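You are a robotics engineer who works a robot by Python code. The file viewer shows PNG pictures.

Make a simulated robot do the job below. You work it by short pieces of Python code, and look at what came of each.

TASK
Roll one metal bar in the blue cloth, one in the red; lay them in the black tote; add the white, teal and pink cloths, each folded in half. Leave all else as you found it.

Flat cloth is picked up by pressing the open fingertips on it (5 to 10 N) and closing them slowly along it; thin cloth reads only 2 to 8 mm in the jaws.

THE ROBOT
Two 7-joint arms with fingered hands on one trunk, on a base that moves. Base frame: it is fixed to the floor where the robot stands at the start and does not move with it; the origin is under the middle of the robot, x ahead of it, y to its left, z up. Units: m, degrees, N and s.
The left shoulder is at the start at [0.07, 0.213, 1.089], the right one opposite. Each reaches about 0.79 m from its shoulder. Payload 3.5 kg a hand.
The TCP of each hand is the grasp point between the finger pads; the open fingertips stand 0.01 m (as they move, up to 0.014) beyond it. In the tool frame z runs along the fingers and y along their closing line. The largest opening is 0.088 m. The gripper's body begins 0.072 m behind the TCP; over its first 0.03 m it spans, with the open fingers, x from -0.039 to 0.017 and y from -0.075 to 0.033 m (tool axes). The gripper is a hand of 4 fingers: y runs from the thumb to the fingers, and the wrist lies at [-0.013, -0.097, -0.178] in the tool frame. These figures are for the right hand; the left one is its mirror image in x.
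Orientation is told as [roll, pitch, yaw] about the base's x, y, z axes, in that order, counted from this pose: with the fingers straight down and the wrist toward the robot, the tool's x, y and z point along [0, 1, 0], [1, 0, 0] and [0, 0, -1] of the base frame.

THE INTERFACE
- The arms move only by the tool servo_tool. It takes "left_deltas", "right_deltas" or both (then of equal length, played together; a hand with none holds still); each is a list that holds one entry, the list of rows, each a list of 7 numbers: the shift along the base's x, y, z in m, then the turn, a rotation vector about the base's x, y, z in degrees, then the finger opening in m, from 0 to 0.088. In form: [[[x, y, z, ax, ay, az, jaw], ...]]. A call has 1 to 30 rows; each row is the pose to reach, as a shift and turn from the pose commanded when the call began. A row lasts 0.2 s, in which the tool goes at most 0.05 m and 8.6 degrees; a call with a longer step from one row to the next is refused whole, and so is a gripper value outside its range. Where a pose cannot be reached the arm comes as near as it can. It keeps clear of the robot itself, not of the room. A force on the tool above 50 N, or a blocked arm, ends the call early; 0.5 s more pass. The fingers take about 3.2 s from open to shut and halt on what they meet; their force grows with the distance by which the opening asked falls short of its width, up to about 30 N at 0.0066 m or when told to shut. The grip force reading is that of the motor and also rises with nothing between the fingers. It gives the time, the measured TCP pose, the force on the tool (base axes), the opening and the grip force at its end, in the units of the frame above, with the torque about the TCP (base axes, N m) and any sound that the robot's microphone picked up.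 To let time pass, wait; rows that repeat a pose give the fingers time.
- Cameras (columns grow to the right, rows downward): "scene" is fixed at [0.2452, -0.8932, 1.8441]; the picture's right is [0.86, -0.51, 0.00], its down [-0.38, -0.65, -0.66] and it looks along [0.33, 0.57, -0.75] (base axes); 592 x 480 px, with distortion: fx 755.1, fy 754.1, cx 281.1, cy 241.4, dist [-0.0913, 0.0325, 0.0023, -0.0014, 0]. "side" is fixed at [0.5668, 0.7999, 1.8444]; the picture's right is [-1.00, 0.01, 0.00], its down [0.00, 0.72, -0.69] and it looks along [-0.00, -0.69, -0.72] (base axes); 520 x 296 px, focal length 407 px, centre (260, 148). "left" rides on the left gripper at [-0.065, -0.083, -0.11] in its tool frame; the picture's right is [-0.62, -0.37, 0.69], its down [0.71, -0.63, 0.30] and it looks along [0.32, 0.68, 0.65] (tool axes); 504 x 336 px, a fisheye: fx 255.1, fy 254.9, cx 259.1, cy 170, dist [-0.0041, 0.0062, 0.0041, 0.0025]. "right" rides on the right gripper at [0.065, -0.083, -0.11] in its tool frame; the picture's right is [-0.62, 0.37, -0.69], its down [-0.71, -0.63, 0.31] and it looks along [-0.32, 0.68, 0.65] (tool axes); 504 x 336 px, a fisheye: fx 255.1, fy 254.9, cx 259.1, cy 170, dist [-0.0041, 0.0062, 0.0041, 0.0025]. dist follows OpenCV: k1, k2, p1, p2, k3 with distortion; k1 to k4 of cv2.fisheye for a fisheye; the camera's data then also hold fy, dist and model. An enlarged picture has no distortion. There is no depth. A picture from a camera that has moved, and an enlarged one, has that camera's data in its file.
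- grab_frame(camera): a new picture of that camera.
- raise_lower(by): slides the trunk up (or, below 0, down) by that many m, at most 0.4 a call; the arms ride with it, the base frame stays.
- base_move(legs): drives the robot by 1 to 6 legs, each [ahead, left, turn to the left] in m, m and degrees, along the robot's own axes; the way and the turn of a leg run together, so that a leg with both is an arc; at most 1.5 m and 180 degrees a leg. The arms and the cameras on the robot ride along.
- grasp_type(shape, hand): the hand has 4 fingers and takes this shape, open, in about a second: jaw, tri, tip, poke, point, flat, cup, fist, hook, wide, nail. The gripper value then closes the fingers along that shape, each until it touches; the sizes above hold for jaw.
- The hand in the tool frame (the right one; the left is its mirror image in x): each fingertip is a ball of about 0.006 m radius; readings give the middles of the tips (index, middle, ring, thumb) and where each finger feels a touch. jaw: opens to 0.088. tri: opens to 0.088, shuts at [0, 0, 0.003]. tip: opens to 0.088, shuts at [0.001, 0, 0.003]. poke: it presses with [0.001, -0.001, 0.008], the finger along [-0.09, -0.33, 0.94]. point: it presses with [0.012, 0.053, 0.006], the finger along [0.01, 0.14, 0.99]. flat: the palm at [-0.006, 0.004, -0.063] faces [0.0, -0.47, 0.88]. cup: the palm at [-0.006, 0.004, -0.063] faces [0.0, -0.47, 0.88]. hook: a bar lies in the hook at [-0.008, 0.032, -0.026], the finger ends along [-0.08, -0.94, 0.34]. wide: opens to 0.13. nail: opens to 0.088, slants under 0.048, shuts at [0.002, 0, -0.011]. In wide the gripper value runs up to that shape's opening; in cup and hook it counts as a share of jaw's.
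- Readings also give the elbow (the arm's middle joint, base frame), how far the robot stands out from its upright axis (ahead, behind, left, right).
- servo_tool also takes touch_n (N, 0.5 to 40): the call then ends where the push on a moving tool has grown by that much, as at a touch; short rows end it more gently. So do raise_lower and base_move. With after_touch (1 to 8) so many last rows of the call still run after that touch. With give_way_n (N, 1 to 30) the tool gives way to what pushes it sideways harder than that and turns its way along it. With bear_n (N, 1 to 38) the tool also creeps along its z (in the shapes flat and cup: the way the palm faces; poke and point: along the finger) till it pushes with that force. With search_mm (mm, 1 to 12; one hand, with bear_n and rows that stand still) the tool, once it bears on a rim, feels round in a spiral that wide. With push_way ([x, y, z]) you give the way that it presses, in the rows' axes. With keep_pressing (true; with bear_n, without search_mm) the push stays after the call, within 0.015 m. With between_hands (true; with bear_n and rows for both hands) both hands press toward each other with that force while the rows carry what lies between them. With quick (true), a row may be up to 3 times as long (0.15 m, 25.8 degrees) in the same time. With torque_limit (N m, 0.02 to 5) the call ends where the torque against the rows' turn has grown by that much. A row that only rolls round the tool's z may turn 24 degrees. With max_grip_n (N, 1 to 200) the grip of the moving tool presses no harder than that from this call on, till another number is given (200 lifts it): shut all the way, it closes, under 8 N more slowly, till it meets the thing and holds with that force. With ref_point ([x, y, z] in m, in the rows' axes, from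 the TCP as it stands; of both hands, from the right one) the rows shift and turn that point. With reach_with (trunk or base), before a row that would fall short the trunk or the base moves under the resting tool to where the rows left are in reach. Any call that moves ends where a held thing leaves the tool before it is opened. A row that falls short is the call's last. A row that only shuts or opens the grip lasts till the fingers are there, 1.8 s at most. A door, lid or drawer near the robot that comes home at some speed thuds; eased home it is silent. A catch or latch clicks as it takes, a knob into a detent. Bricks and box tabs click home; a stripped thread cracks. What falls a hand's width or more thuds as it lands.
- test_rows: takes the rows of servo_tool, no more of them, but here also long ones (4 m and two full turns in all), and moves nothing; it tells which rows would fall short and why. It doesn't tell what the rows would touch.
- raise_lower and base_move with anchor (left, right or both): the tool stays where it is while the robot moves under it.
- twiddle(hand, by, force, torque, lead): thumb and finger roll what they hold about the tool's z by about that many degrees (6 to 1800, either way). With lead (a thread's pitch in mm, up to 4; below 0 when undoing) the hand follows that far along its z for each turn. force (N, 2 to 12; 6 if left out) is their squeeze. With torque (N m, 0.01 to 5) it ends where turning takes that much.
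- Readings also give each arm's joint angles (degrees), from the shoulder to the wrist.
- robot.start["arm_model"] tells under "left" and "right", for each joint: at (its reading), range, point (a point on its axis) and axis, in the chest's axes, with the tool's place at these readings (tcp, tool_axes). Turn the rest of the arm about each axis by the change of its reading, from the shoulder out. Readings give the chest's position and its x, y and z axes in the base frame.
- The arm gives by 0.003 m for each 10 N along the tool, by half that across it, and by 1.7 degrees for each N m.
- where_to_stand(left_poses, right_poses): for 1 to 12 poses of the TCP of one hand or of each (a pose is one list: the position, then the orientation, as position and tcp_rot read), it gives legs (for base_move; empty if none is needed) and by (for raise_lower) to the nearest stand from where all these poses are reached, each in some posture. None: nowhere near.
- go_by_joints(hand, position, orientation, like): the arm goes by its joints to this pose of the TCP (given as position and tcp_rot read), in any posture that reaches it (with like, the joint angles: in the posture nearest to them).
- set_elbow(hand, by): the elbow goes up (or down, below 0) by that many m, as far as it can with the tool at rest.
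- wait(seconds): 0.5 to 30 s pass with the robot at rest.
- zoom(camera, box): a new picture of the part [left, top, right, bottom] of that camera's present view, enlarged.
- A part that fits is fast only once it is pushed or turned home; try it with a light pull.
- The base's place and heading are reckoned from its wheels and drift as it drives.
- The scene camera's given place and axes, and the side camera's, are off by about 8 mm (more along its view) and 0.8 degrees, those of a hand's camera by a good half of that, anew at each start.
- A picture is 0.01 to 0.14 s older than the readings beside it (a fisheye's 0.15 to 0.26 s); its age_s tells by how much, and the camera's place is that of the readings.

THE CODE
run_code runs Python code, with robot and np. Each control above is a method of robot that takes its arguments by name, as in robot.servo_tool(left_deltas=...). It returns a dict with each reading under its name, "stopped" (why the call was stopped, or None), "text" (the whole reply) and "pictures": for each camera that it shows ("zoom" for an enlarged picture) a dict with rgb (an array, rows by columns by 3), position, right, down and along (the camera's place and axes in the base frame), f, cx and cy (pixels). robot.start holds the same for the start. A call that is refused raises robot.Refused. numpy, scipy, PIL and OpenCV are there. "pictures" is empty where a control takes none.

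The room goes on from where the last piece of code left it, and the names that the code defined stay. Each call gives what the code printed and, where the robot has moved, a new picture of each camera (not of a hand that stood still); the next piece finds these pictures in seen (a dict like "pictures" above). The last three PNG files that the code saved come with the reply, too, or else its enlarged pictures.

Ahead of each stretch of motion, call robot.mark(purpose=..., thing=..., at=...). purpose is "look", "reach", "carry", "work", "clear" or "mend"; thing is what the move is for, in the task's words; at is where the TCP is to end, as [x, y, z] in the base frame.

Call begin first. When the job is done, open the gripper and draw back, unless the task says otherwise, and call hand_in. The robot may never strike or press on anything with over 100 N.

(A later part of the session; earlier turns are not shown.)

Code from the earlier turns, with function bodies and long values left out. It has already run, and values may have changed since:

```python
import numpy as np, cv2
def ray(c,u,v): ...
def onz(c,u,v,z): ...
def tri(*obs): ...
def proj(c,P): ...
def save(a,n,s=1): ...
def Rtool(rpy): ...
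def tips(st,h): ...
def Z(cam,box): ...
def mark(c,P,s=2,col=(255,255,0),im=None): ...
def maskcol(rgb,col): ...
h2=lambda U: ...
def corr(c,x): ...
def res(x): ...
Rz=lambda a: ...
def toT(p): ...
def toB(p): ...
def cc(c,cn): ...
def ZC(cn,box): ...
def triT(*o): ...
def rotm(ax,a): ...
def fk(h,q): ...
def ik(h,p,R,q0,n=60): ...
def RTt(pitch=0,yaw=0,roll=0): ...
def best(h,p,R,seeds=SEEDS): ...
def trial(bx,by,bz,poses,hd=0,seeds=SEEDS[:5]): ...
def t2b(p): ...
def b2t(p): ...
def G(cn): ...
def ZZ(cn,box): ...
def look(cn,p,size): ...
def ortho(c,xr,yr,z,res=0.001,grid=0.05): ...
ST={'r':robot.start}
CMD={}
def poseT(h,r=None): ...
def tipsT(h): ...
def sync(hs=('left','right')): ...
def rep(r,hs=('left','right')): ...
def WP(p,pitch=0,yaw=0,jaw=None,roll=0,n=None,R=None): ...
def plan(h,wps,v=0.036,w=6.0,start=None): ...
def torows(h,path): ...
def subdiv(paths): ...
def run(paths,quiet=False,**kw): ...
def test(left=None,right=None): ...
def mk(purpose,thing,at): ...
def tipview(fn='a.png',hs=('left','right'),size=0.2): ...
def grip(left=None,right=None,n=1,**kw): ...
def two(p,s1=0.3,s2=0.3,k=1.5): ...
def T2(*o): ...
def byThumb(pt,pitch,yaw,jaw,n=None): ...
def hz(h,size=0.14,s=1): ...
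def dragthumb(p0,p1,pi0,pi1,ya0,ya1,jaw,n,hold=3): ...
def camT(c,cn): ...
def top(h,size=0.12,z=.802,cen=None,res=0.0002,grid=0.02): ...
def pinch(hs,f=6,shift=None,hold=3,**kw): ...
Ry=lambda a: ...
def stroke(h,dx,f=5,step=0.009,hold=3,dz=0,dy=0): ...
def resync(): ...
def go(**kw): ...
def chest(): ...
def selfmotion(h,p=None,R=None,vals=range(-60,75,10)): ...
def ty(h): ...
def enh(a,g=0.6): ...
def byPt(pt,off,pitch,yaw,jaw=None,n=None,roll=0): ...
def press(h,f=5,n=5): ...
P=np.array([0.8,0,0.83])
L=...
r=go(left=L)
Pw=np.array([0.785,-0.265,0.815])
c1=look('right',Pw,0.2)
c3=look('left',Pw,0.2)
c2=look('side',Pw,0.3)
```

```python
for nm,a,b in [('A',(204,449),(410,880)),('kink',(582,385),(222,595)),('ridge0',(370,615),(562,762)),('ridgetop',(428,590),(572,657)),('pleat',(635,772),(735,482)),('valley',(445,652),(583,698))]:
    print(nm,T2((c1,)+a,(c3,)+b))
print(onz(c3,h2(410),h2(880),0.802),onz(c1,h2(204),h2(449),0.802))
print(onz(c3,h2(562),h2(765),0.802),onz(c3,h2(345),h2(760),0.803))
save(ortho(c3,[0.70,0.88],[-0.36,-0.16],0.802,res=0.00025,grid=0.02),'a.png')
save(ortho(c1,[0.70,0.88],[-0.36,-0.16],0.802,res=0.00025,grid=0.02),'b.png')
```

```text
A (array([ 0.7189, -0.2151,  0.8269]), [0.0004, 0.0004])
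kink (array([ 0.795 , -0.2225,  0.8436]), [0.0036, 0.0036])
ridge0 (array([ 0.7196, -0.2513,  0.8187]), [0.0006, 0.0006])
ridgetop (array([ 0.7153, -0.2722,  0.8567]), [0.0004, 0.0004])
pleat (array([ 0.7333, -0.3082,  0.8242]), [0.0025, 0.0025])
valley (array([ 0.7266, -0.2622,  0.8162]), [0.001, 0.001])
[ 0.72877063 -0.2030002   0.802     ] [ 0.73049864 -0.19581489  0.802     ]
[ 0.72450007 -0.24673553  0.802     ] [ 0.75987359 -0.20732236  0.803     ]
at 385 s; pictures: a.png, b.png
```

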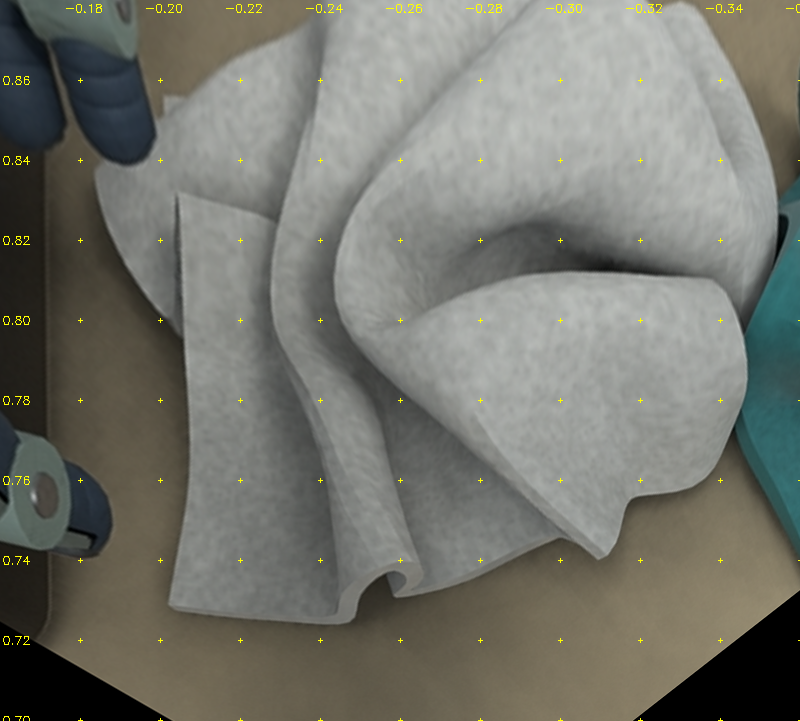

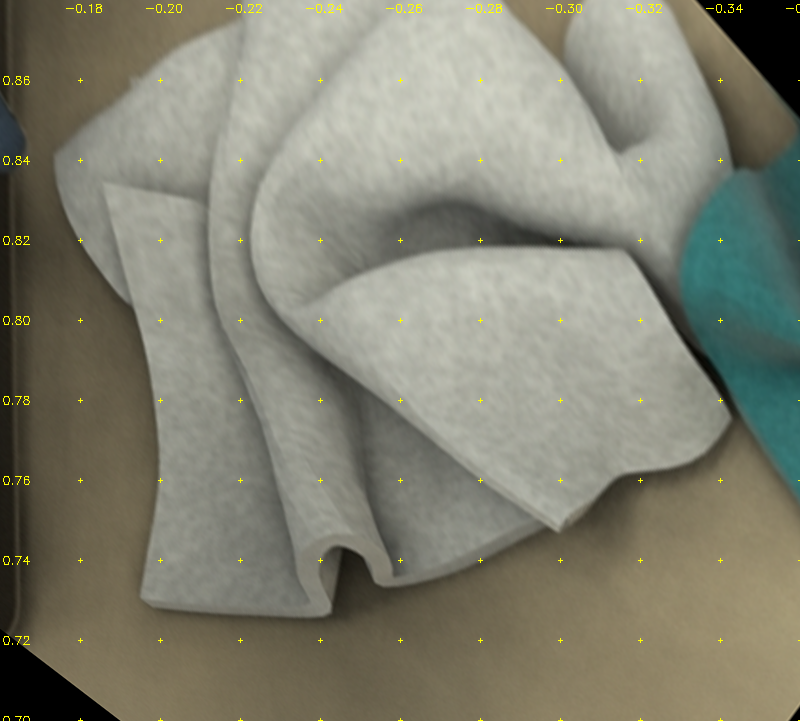

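```python
def pinch2(hs,j1=0.,f=7,shift=None,hold=3,tail=2,step=0.004,**kw):
    n=int(np.ceil(max(CMD[h][2]-j1 for h in hs)/step));paths={}
    for h in hs:
        p,R,j=CMD[h];d=np.array((shift or {}).get(h,[0,0,0]))
        paths[h]=[(p,R,j)]*hold+[(p+d*s,R,j+(j1-j)*s) for s in np.linspace(0,1,n+1)[1:]]+[(p+d,R,j1)]*tail
    r=run(paths,bear_n=f,**kw)
    for h in hs: print(h,r[h+'_fingertips'])
    return r
P=np.array([0.7595,-0.2165,0.812])
mk('reach','white cloth',P)
r=go(left=[WP(P+[0,0,0.018],-2,-3,0.044,roll=2,n=3)])
r=go(left=[WP(P+[0,0,-0.004],-2,-3,0.044,roll=2,n=5)],touch_n=3)
print(tipsT('left'))
save(hz('left',0.13),'a.png',2)
save(mark(look('right',P,0.15),tipsT('left')),'b.png',1)
```

```text
t 386.4 stopped: None
  left [ 0.7597 -0.2161  0.8295] rpy [ 2.3 -1.9 -2.8] F [ 0.  -0.6 -0.3] M [0.08, -0.01, 0.05] w 0.0432 gf 0.0 q [112.  -7.  53.  86.  46.  14. -12.]
   > left joints allow a turn about the tool's z of: [110.0, -40.0]
   > stops so far: 2
t 387.8 stopped: None
  left [ 0.76   -0.2168  0.8087] rpy [ 2.3 -2.  -2.8] F [ 0.  -0.5  2.5] M [0.1, 0.0, 0.06] w 0.0432 gf 0.1 q [110.  -8.  51.  84.  44.  16. -12.]
   > left joints allow a turn about the tool's z of: [110.0, -40.0]
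   > stops so far: 2
[[ 0.78763217 -0.22303836  0.8069732 ]
 [ 0.78791031 -0.20912647  0.80701744]
 [ 0.78998159 -0.19446663  0.8112623 ]
 [ 0.73147891 -0.21556608  0.80459074]]
at 388 s; pictures: scene, left, side, a.png, b.png
```

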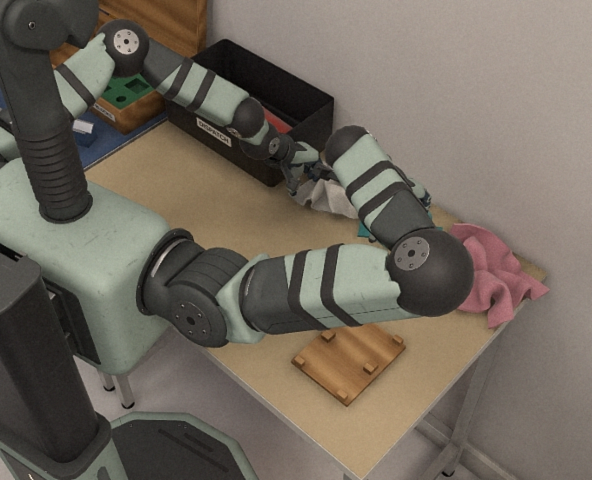

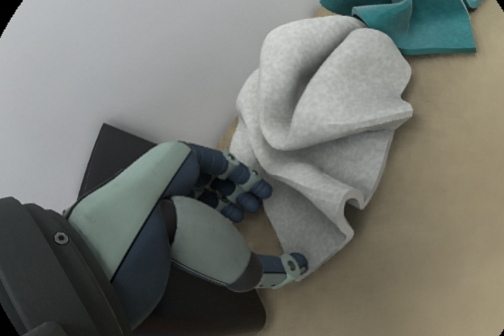

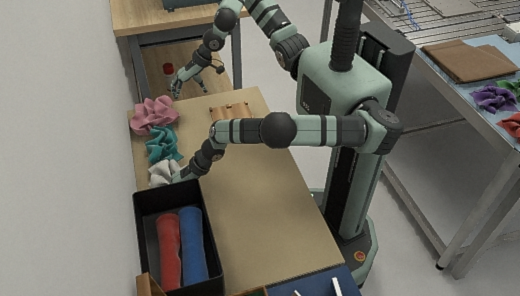

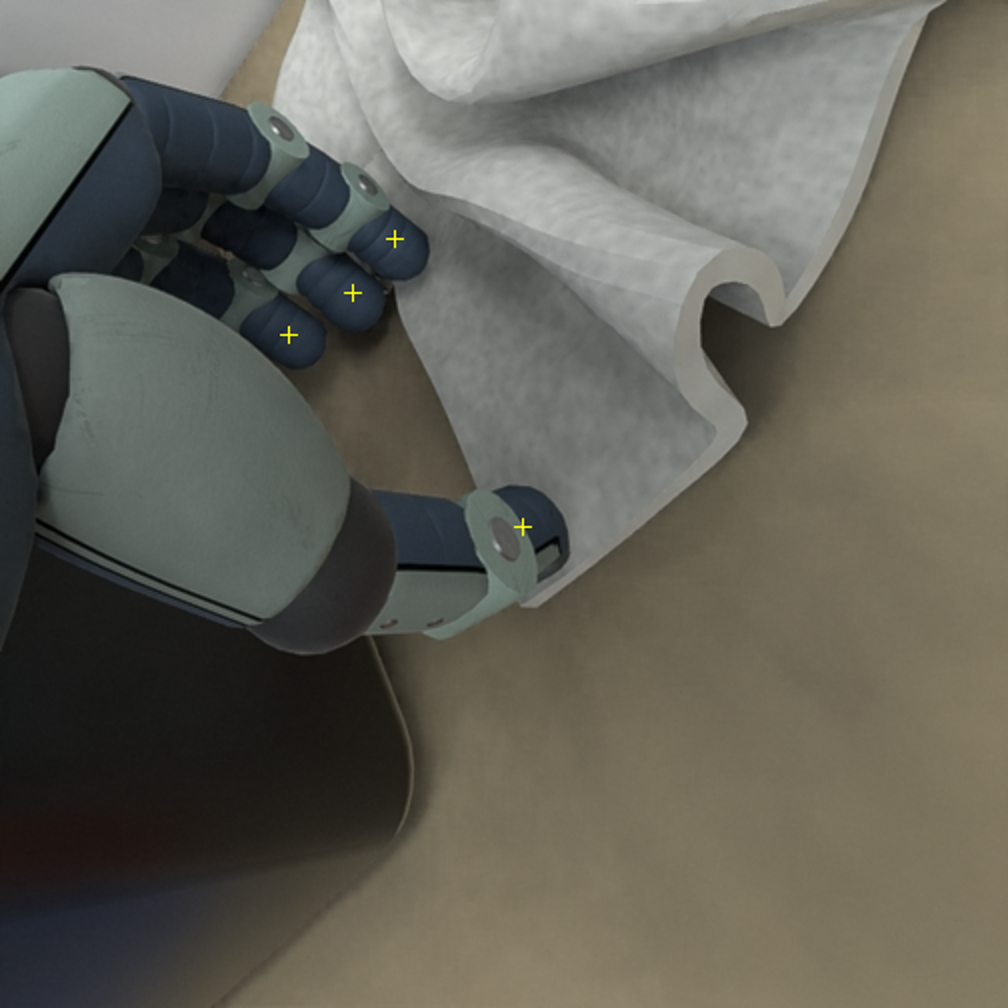

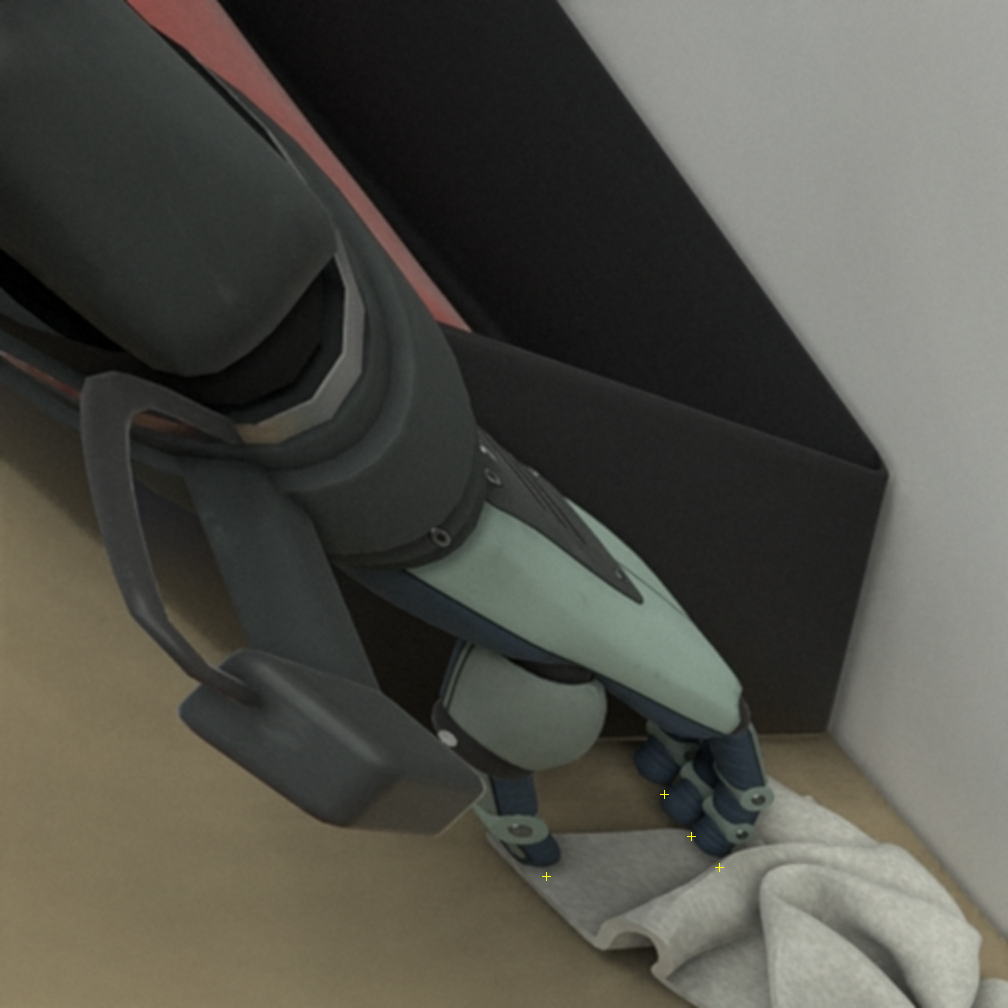

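```python
mk('reach','white cloth',P)
sync(['left'])
r=pinch2(['left'],0.02,7,shift={'left':ty('left')*0.003},hold=3,tail=1)
save(hz('left',0.13),'a.png',2)
save(mark(look('right',P,0.15),tipsT('left')),'b.png',1)
```

```text
t 392.5 stopped: None
  left [ 0.7638 -0.2172  0.8057] rpy [ 2.1 -2.3 -2.7] F [-0.3  0.1  7.7] M [0.07, -0.07, 0.06] w 0.0202 gf 0.2 q [109.  -8.  50.  83.  43.  15. -12.]
   > left_touch: [-, -, -, [-0.0037, -0.0189, 0.0102]]
   > left joints allow a turn about the tool's z of: [110.0, -40.0]
   > stops so far: 2
left [[-0.005, 0.0128, 0.0019], [0.0088, 0.0163, 0.0037], [0.0236, 0.0155, 0.0007], [0.0006, -0.0161, 0.0017]]
at 392 s; pictures: scene, left, side, a.png, b.png
```

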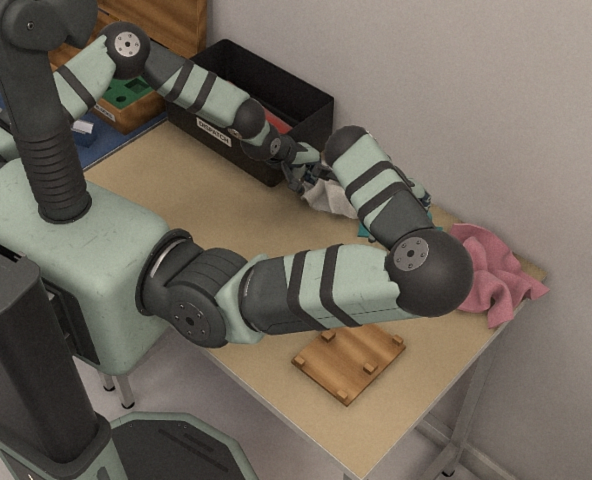

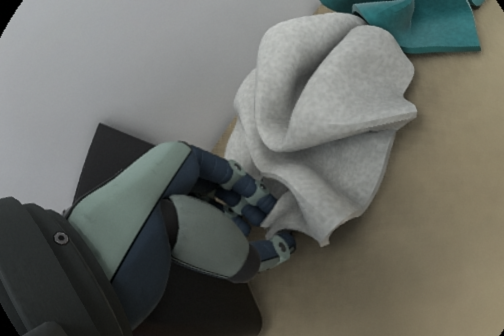

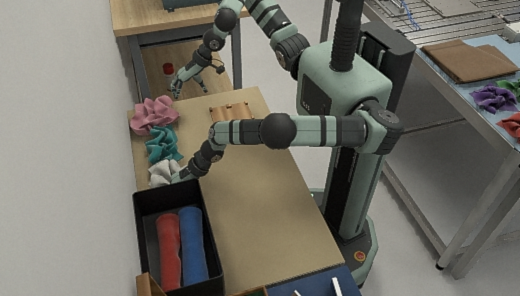

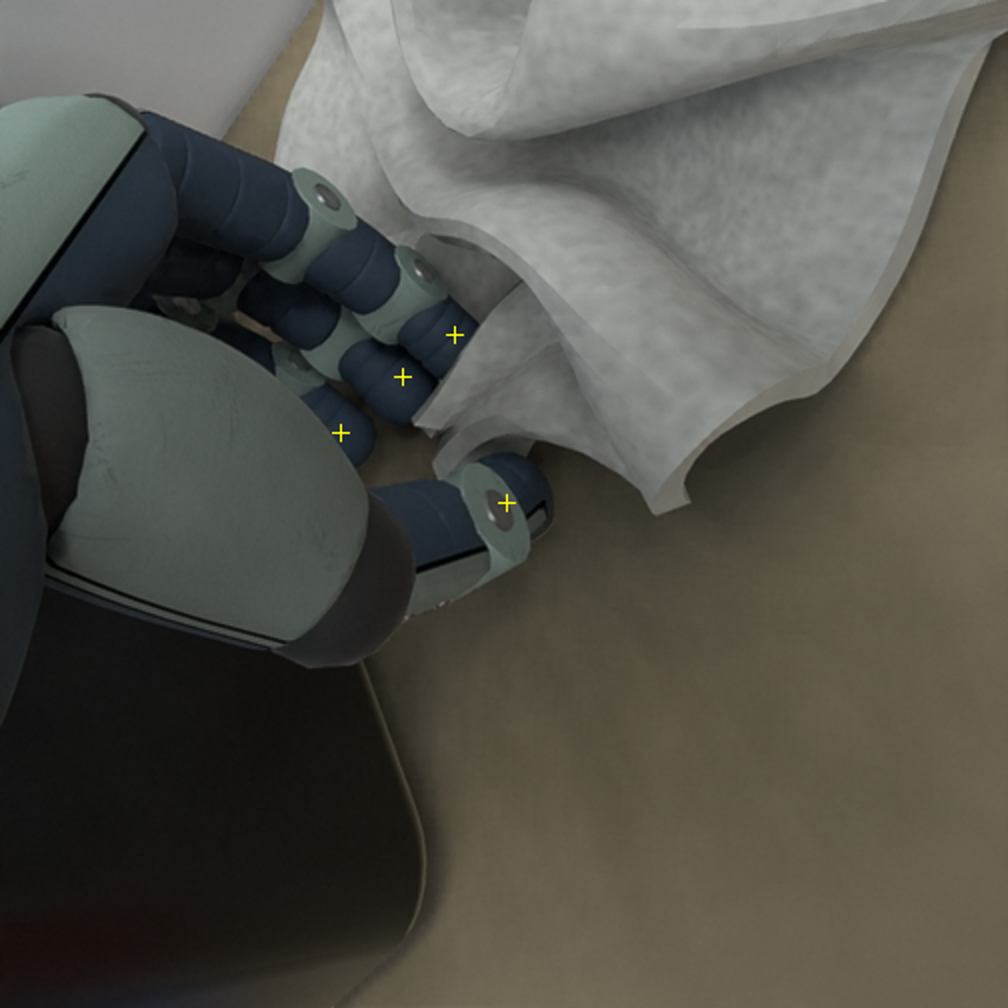

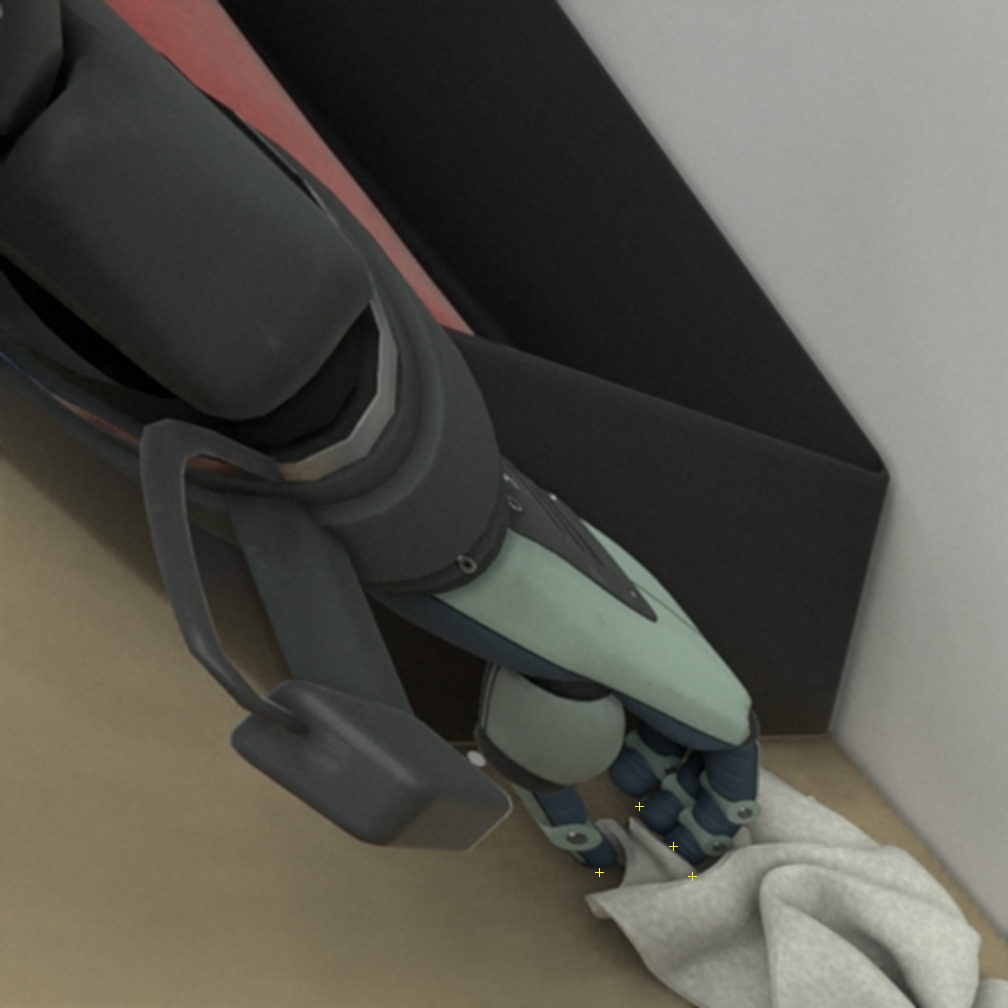

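```python
r=pinch2(['left'],0.0,7,hold=0,tail=3)
p=poseT('left')[0]
mk('work','white cloth',p+[-0.02,-0.002,0.05])
r=go(left=[WP(p+[-0.004,-0.002,0.02],-2,-3,0,roll=2,n=2),WP(p+[-0.025,-0.002,0.055],-2,-3,0,roll=1,n=2)])
print(r['left_fingertips'])
save(hz('left',0.16),'a.png',2)
save(mark(look('right',P,0.2),tipsT('left')),'b.png',1)
```

```text
t 394.7 stopped: None
  left [ 0.7652 -0.2154  0.8065] rpy [ 2.1 -2.5 -2.5] F [1.8 1.6 8.1] M [0.07, -0.15, 0.09] w 0.0064 gf 30.1 q [109.  -8.  50.  83.  43.  16. -12.]
   > left_mean force: [1.71, 1.37, 7.32]
   > right_mean force: [-0.04, 0.01, 0.41]
   > left joints allow a turn about the tool's z of: [110.0, -40.0]
   > stops so far: 2
left [[-0.006, 0.011, 0.004], [0.0093, 0.0073, 0.0024], [0.0226, 0.0044, 0.0004], [-0.0014, -0.0033, -0.0008]]
t 396.4 stopped: None
  left [ 0.738  -0.2186  0.8568] rpy [ 1.1 -1.8 -3.3] F [-0.6 -0.7 -0.2] M [0.1, -0.09, 0.05] w 0.0055 gf 30.0 q [118.  -4.  55.  93.  47.  13.  -8.]
   > left joints allow a turn about the tool's z of: [130.0, -40.0]
   > stops so far: 2
[[-0.0065, 0.0098, 0.003], [0.0082, 0.0085, 0.0031], [0.0233, 0.0026, 0.0004], [-0.0014, -0.0033, -0.0008]]
at 396 s; pictures: scene, left, side, a.png, b.png
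```

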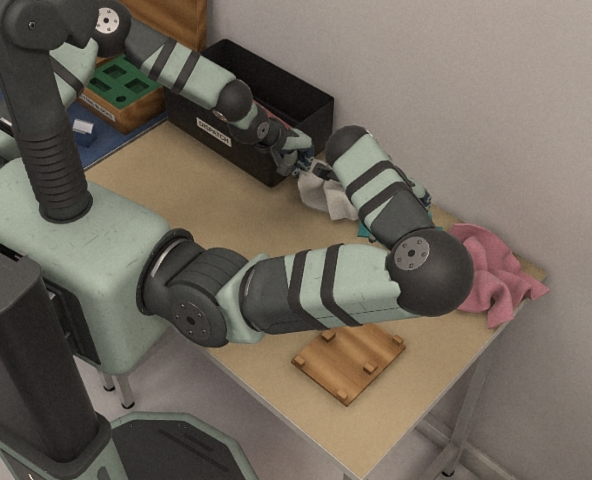

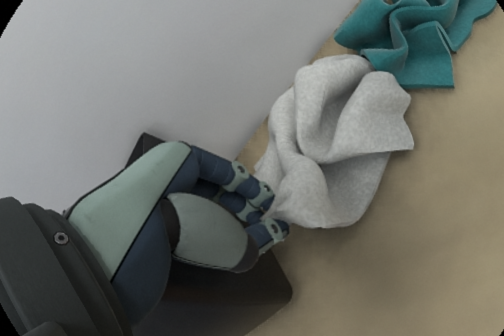

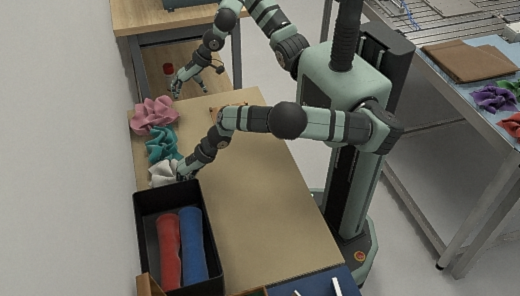

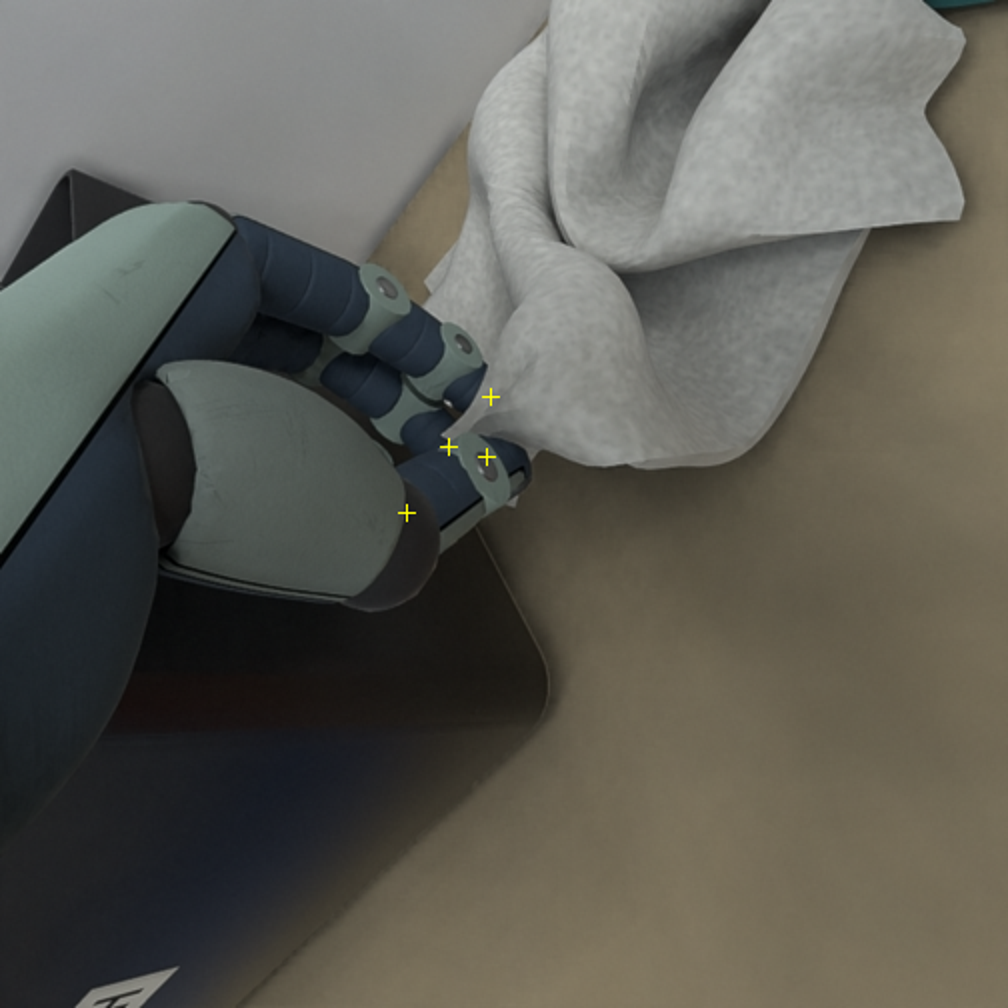

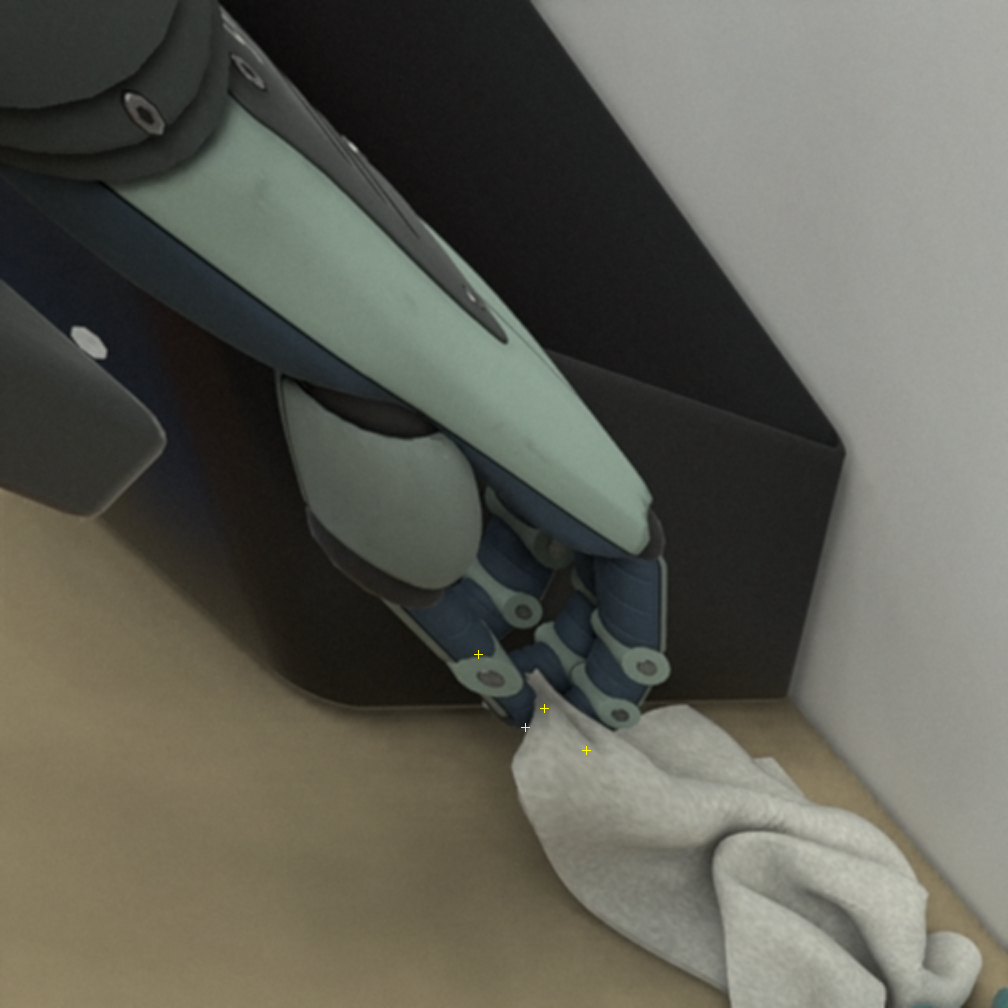

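```python
mk('work','white cloth',[0.62,-0.12,1.14])
L=[WP([0.69,-0.222,1.0],-7,-3,0),WP([0.62,-0.12,1.14],-15,-3,0)]
test(L)
r=go(left=L,v=0.032)
P=poseT('left')[0]-[0,0,0.15]
c1=look('right',P,0.5);c2=look('side',P,0.6);c4=look('scene',P,0.55)
save(c1['rgb'],'a.png',1.7);save(c2['rgb'],'b.png',2);save(c4['rgb'],'c.png',1.7)
```

```text
test 11 rows: every row is in reach
left fingertips at the last pose, as now bent (base frame): [[0.638, 0.056, 1.135], [0.633, 0.069, 1.135], [0.624, 0.083, 1.136], [0.624, 0.057, 1.135]]
t 399.1 stopped: None
  left [ 0.6203 -0.1198  1.1394] rpy [  0.4 -14.7  -3.5] F [-0.3 -1.1 -0.7] M [0.11, -0.04, 0.11] w 0.0053 gf 29.9 q [157.  30.  74. 123.  64.  -7.  -7.]
   > left joints allow a turn about the tool's z of: [210.0, -90.0]
   > stops so far: 2
at 401 s; pictures: scene, left, side, a.png, b.png, c.png
```

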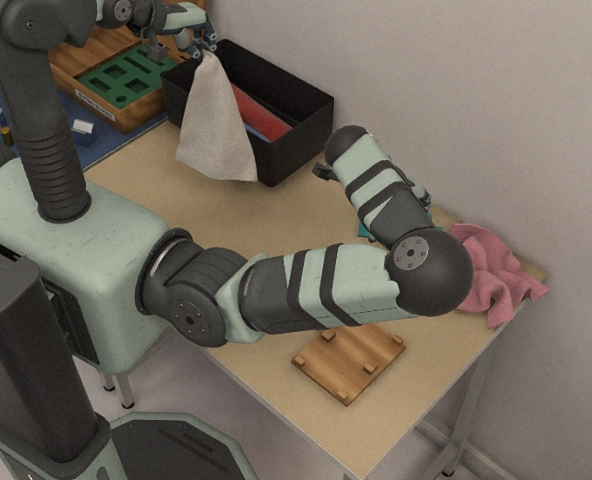

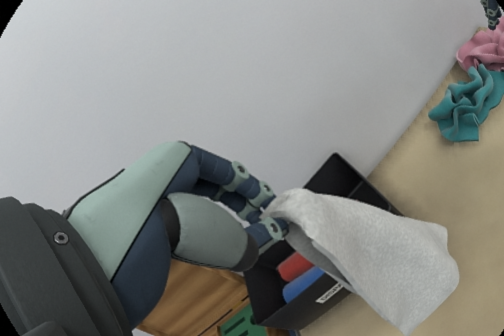

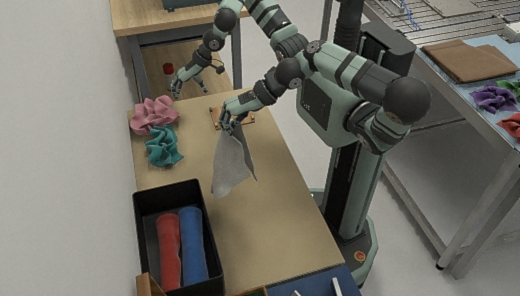

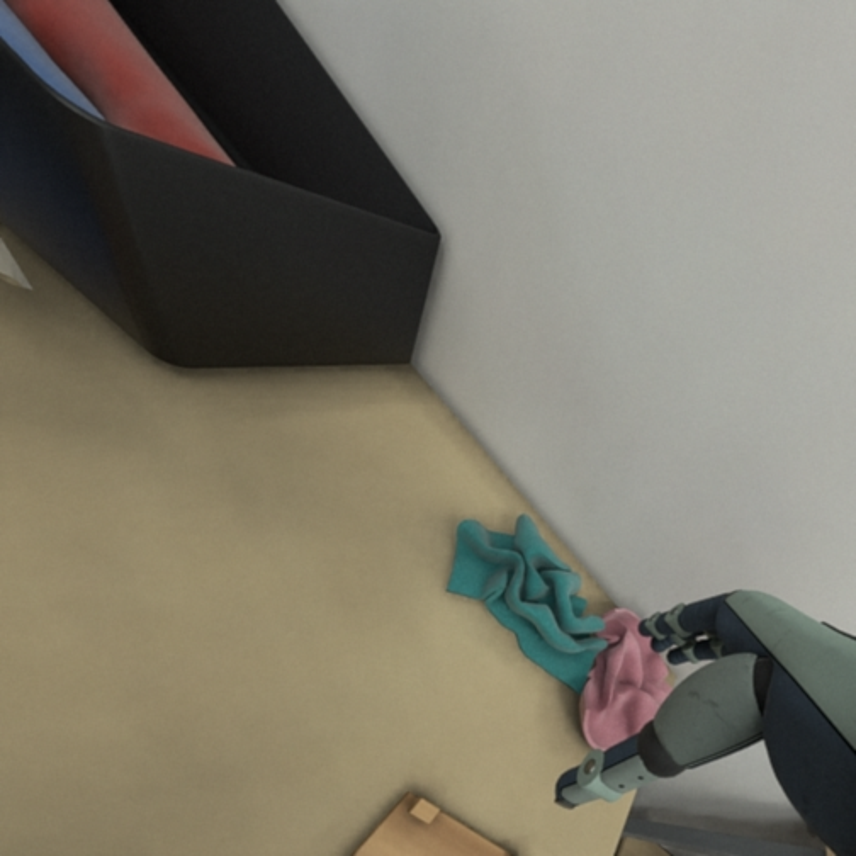

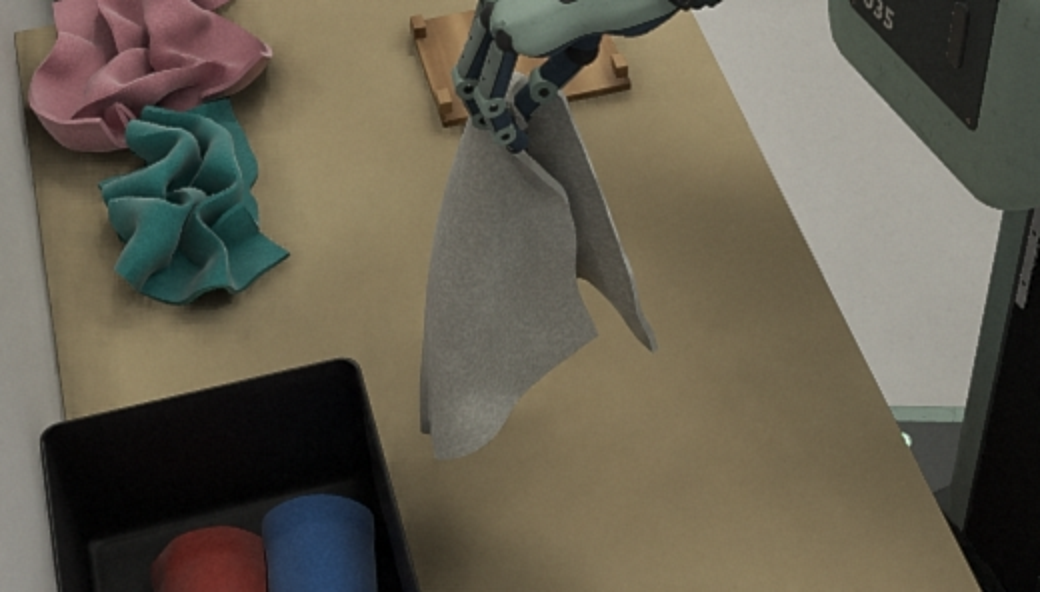

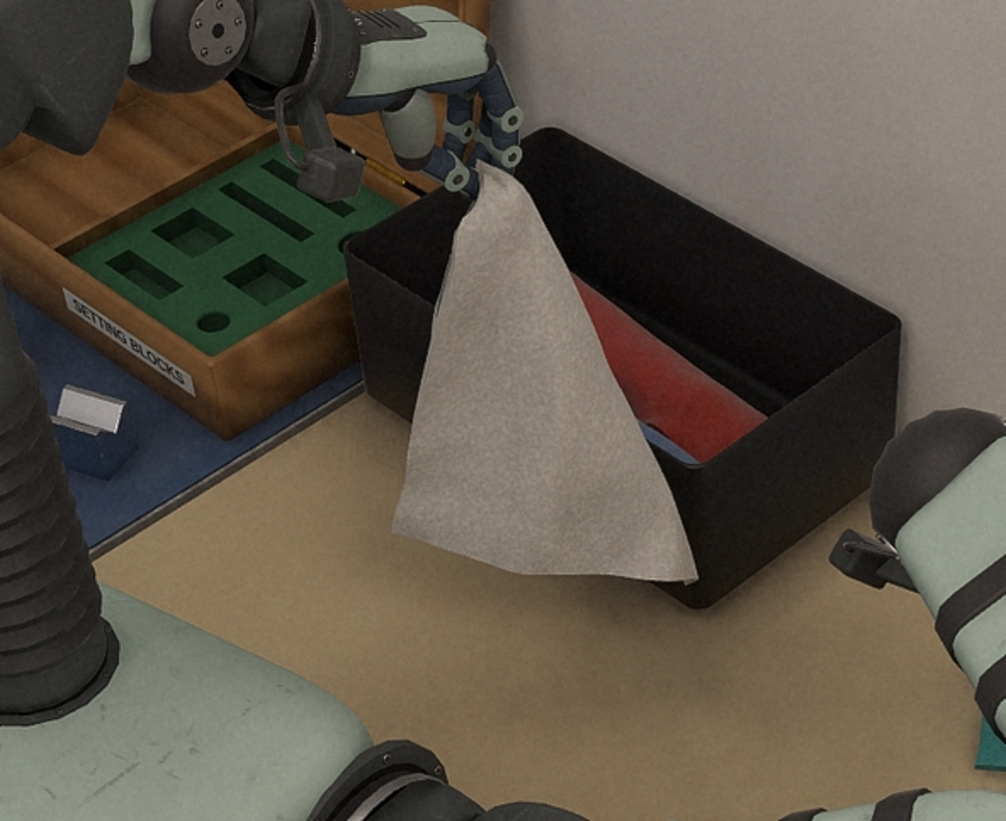

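```python
def hs(u,s): return (u+0.5)/s-0.5
c3=look('left',P+[0,0,-0.03],0.3)
save(c3['rgb'],'a.png',2)
print('B',tri((c2,hs(653,2),hs(350,2)),(c4,hs(395,1.7),hs(531,1.7))))
print('D',tri((c2,hs(426,2),hs(433,2)),(c4,hs(696,1.7),hs(580,1.7))))
print(poseT('left')[0])
for z in (0.9,0.92,0.94,0.96): print(onz(c2,hs(597,2),hs(335,2),z))
save(look('side',poseT('left')[0]-[0,0,0.04],0.25)['rgb'],'b.png',2)
```

```text
B (array([ 0.5482, -0.0999,  0.9417]), [0.0002, 0.0002])
D (array([ 0.6933, -0.1675,  0.8382]), [0.0148, 0.0148])
[ 0.62031599 -0.1198132   1.1394    ]
[ 0.56775599 -0.15419203  0.9       ]
[ 0.57199992 -0.13803491  0.92      ]
[ 0.57624385 -0.1218778   0.94      ]
[ 0.58048778 -0.10572068  0.96      ]
at 405 s; pictures: a.png, b.png
```

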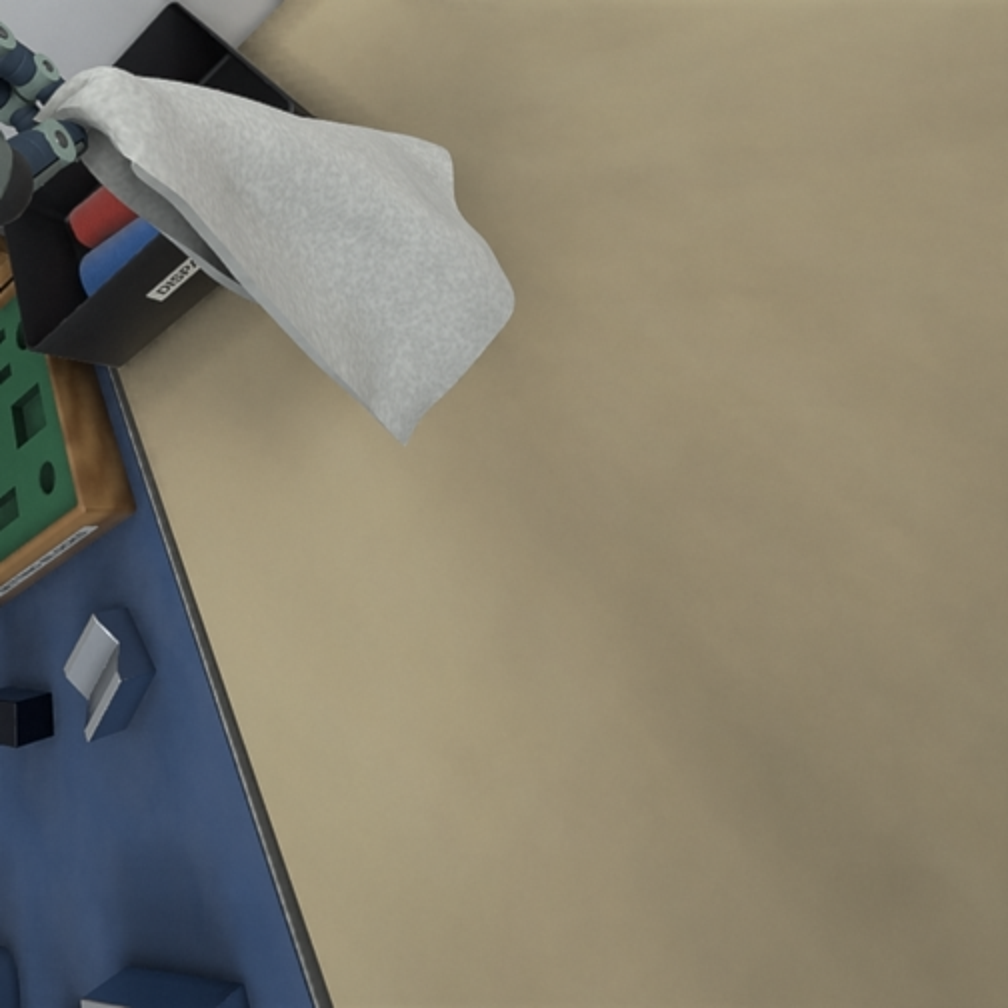

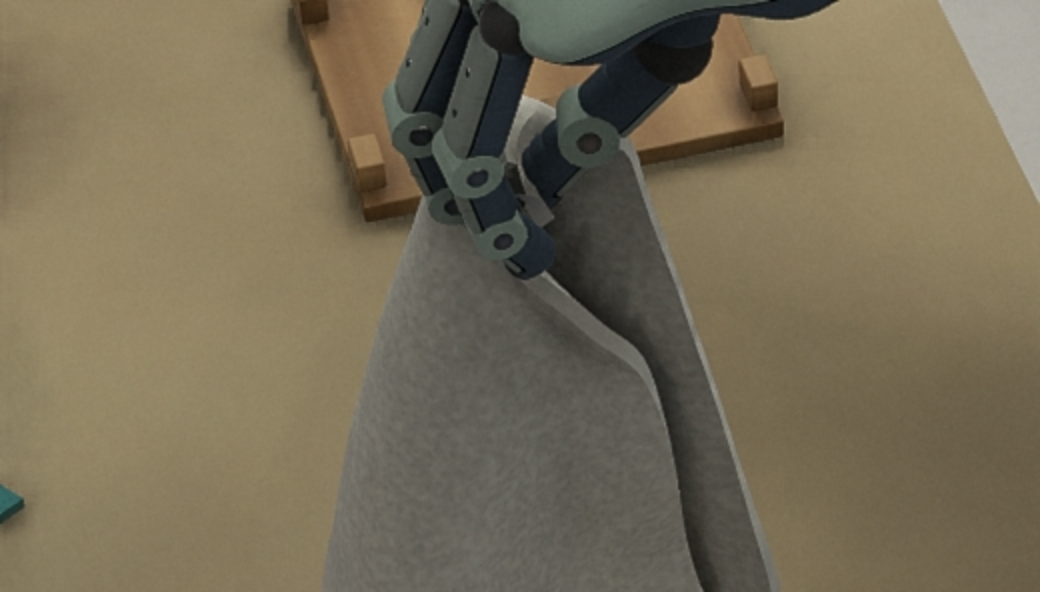

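```python
c3=look('left',P+[0,0,-0.03],0.3);c2=look('side',P,0.6);c4=look('scene',P,0.55)
print('B',tri((c3,h2(405),h2(441)),(c4,hs(395,1.7),hs(531,1.7)),(c2,h2(653),h2(350))))
print('E',tri((c3,h2(515),h2(305)),(c4,hs(525,1.7),hs(573,1.7))))
print('D',tri((c3,h2(447),h2(150)),(c4,hs(696,1.7),hs(580,1.7))))
print('edge',tri((c3,h2(135),h2(163)),(c4,hs(456,1.7),hs(237,1.7)),(c2,h2(565),h2(98))))
def Rside(phi,down):
    z=np.array([np.cos(np.radians(down))*np.cos(np.radians(phi)),np.cos(np.radians(down))*np.sin(np.radians(phi)),-np.sin(np.radians(down))])
    y=np.array([np.sin(np.radians(phi)),-np.cos(np.radians(phi)),0.]);return np.stack([np.cross(y,z),y,z],1)
def ikT(h,p,R,q0=None,dz=0):
    cp,cR=chest();q0=ST['r'][h+'_joint angles'] if q0 is None else q0
    q,e,ps=ik(h,cR.T@(np.array(p)-cp-[0,0,dz]),cR.T@R,q0,80)
    return q.round(0),round(e,3),(cR@ps[3]+cp+[0,0,dz]).round(2),(cR@ps[5]+cp+[0,0,dz]).round(2)
for A,pi,ya in [([0.64,-0.2,1.13],0,70),([0.64,-0.2,1.13],10,85),([0.62,-0.16,1.13],10,95),([0.6,-0.2,1.13],15,100),([0.62,-0.12,1.13],0,90)]:
    print('L',A,pi,ya,ikT('left',A,RTt(pi,ya)))
for B,phi,dn in [([0.62,-0.27,0.94],10,45),([0.62,-0.27,0.94],25,35),([0.62,-0.23,0.94],30,35),([0.6,-0.27,0.94],35,30),([0.62,-0.2,0.94],20,45)]:
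    print('R',B,phi,dn,ikT('right',B,Rside(phi,dn)))
```

```text
B (array([ 0.5527, -0.0962,  0.9436]), [0.0078, 0.0053, 0.0043])
E (array([ 0.5816, -0.1638,  0.927 ]), [0.0026, 0.0026])
D (array([ 0.6678, -0.2039,  0.8822]), [0.0078, 0.0078])
edge (array([ 0.5903, -0.1329,  1.1308]), [0.0043, 0.0009, 0.0034])
L [0.64, -0.2, 1.13] 0 70 (array([168., -21.,  34.,  73.,  65., -73.,  37.]), np.float64(0.1), array([ 0.34, -0.15,  1.35]), array([ 0.59, -0.2 ,  1.37]))
L [0.64, -0.2, 1.13] 10 85 (array([168., -21.,  23.,  75.,  23., -87.,  80.]), np.float64(0.078), array([ 0.34, -0.14,  1.35]), array([ 0.62, -0.19,  1.36]))
L [0.62, -0.16, 1.13] 10 95 (array([168., -21.,  23.,  80.,  38., -87.,  73.]), np.float64(0.058), array([ 0.34, -0.14,  1.35]), array([ 0.62, -0.17,  1.34]))
L [0.6, -0.2, 1.13] 15 100 (array([168., -21.,  31.,  81.,  31., -90.,  90.]), np.float64(0.042), array([ 0.34, -0.15,  1.35]), array([ 0.61, -0.21,  1.32]))
L [0.62, -0.12, 1.13] 0 90 (array([167., -21.,  23.,  80.,  66., -79.,  43.]), np.float64(0.082), array([ 0.34, -0.14,  1.35]), array([ 0.6 , -0.14,  1.35]))
R [0.62, -0.27, 0.94] 10 45 (array([140., -21.,  61., 126.,  82., -19., 145.]), np.float64(0.013), array([ 0.47, -0.3 ,  1.29]), array([ 0.48, -0.2 ,  1.06]))
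R [0.62, -0.27, 0.94] 25 35 (array([140., -21.,  60., 140.,  82.,  -1., 161.]), np.float64(0.047), array([ 0.47, -0.3 ,  1.29]), array([ 0.45, -0.25,  1.05]))
R [0.62, -0.23, 0.94] 30 35 (array([140., -21.,  62., 135.,  82.,   1., 155.]), np.float64(0.056), array([ 0.47, -0.3 ,  1.29]), array([ 0.46, -0.23,  1.05]))
R [0.6, -0.27, 0.94] 35 30 (array([142., -21.,  61., 142.,  82.,   8., 170.]), np.float64(0.102), array([ 0.47, -0.3 ,  1.29]), array([ 0.45, -0.26,  1.05]))
R [0.62, -0.2, 0.94] 20 45 (array([140., -21.,  64., 117.,  82., -14., 135.]), np.float64(0.046), array([ 0.47, -0.3 ,  1.29]), array([ 0.48, -0.16,  1.08]))
at 405 s; pictures: 654_zoom.png, 655_zoom.png, 656_zoom.png
```

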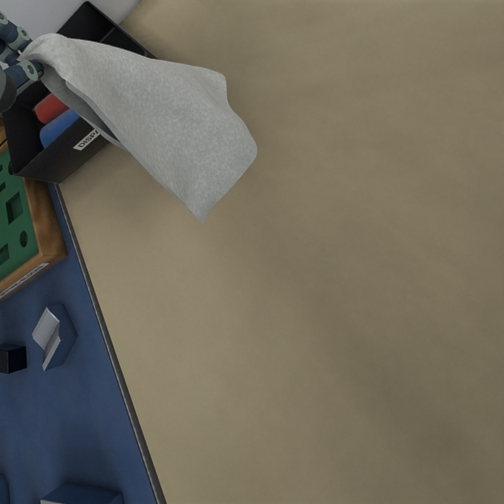

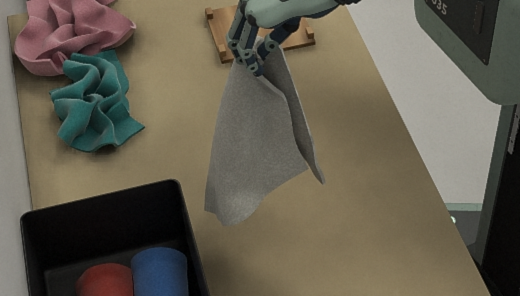

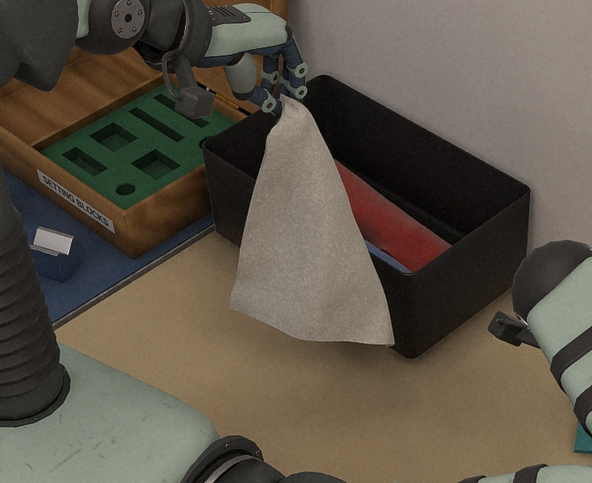

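```python
mk('work','white cloth',[0.645,-0.045,0.845])
L=[WP([0.615,-0.265,1.10],-10,-3,0),WP([0.615,-0.27,1.062],-8,-3,0,n=2),WP([0.63,-0.15,0.95],-4,-3,0,n=7),WP([0.64,-0.045,0.85],-2,-3,0,n=6)]
test(L)
```

```text
test 20 rows: every row is in reach
left fingertips at the last pose, as now bent (base frame): [[0.638, 0.136, 0.847], [0.632, 0.149, 0.847], [0.624, 0.162, 0.85], [0.624, 0.136, 0.85]]
at 405 s; pictures: scene, side
```

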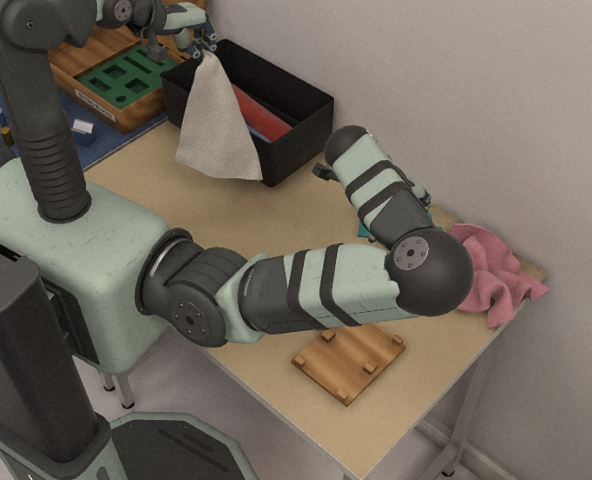

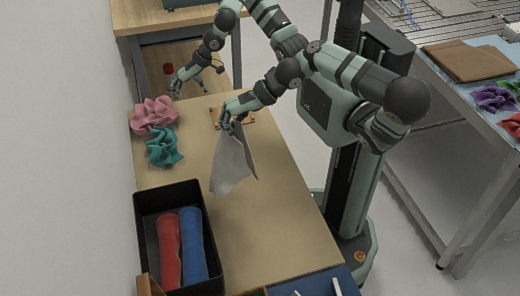

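```python
r=go(left=L[:3],v=0.03)
P=np.array([0.63,-0.24,0.85])
c1=look('right',P,0.4);c2=look('side',P,0.5);c3=look('left',P,0.35)
save(c1['rgb'],'a.png',1.7);save(c2['rgb'],'b.png',2);save(c3['rgb'],'c.png',1.7)
```

```text
t 408.2 stopped: None
  left [ 0.6293 -0.1503  0.9497] rpy [ 0.2 -3.8 -3.3] F [ 0.  -0.9 -0.2] M [0.11, 0.0, 0.06] w 0.0052 gf 30.0 q [137.  16.  62. 129.  56.  13.   5.]
   > left joints allow a turn about the tool's z of: [180.0, -70.0]
   > stops so far: 2
at 409 s; pictures: scene, left, side, a.png, b.png, c.png
```

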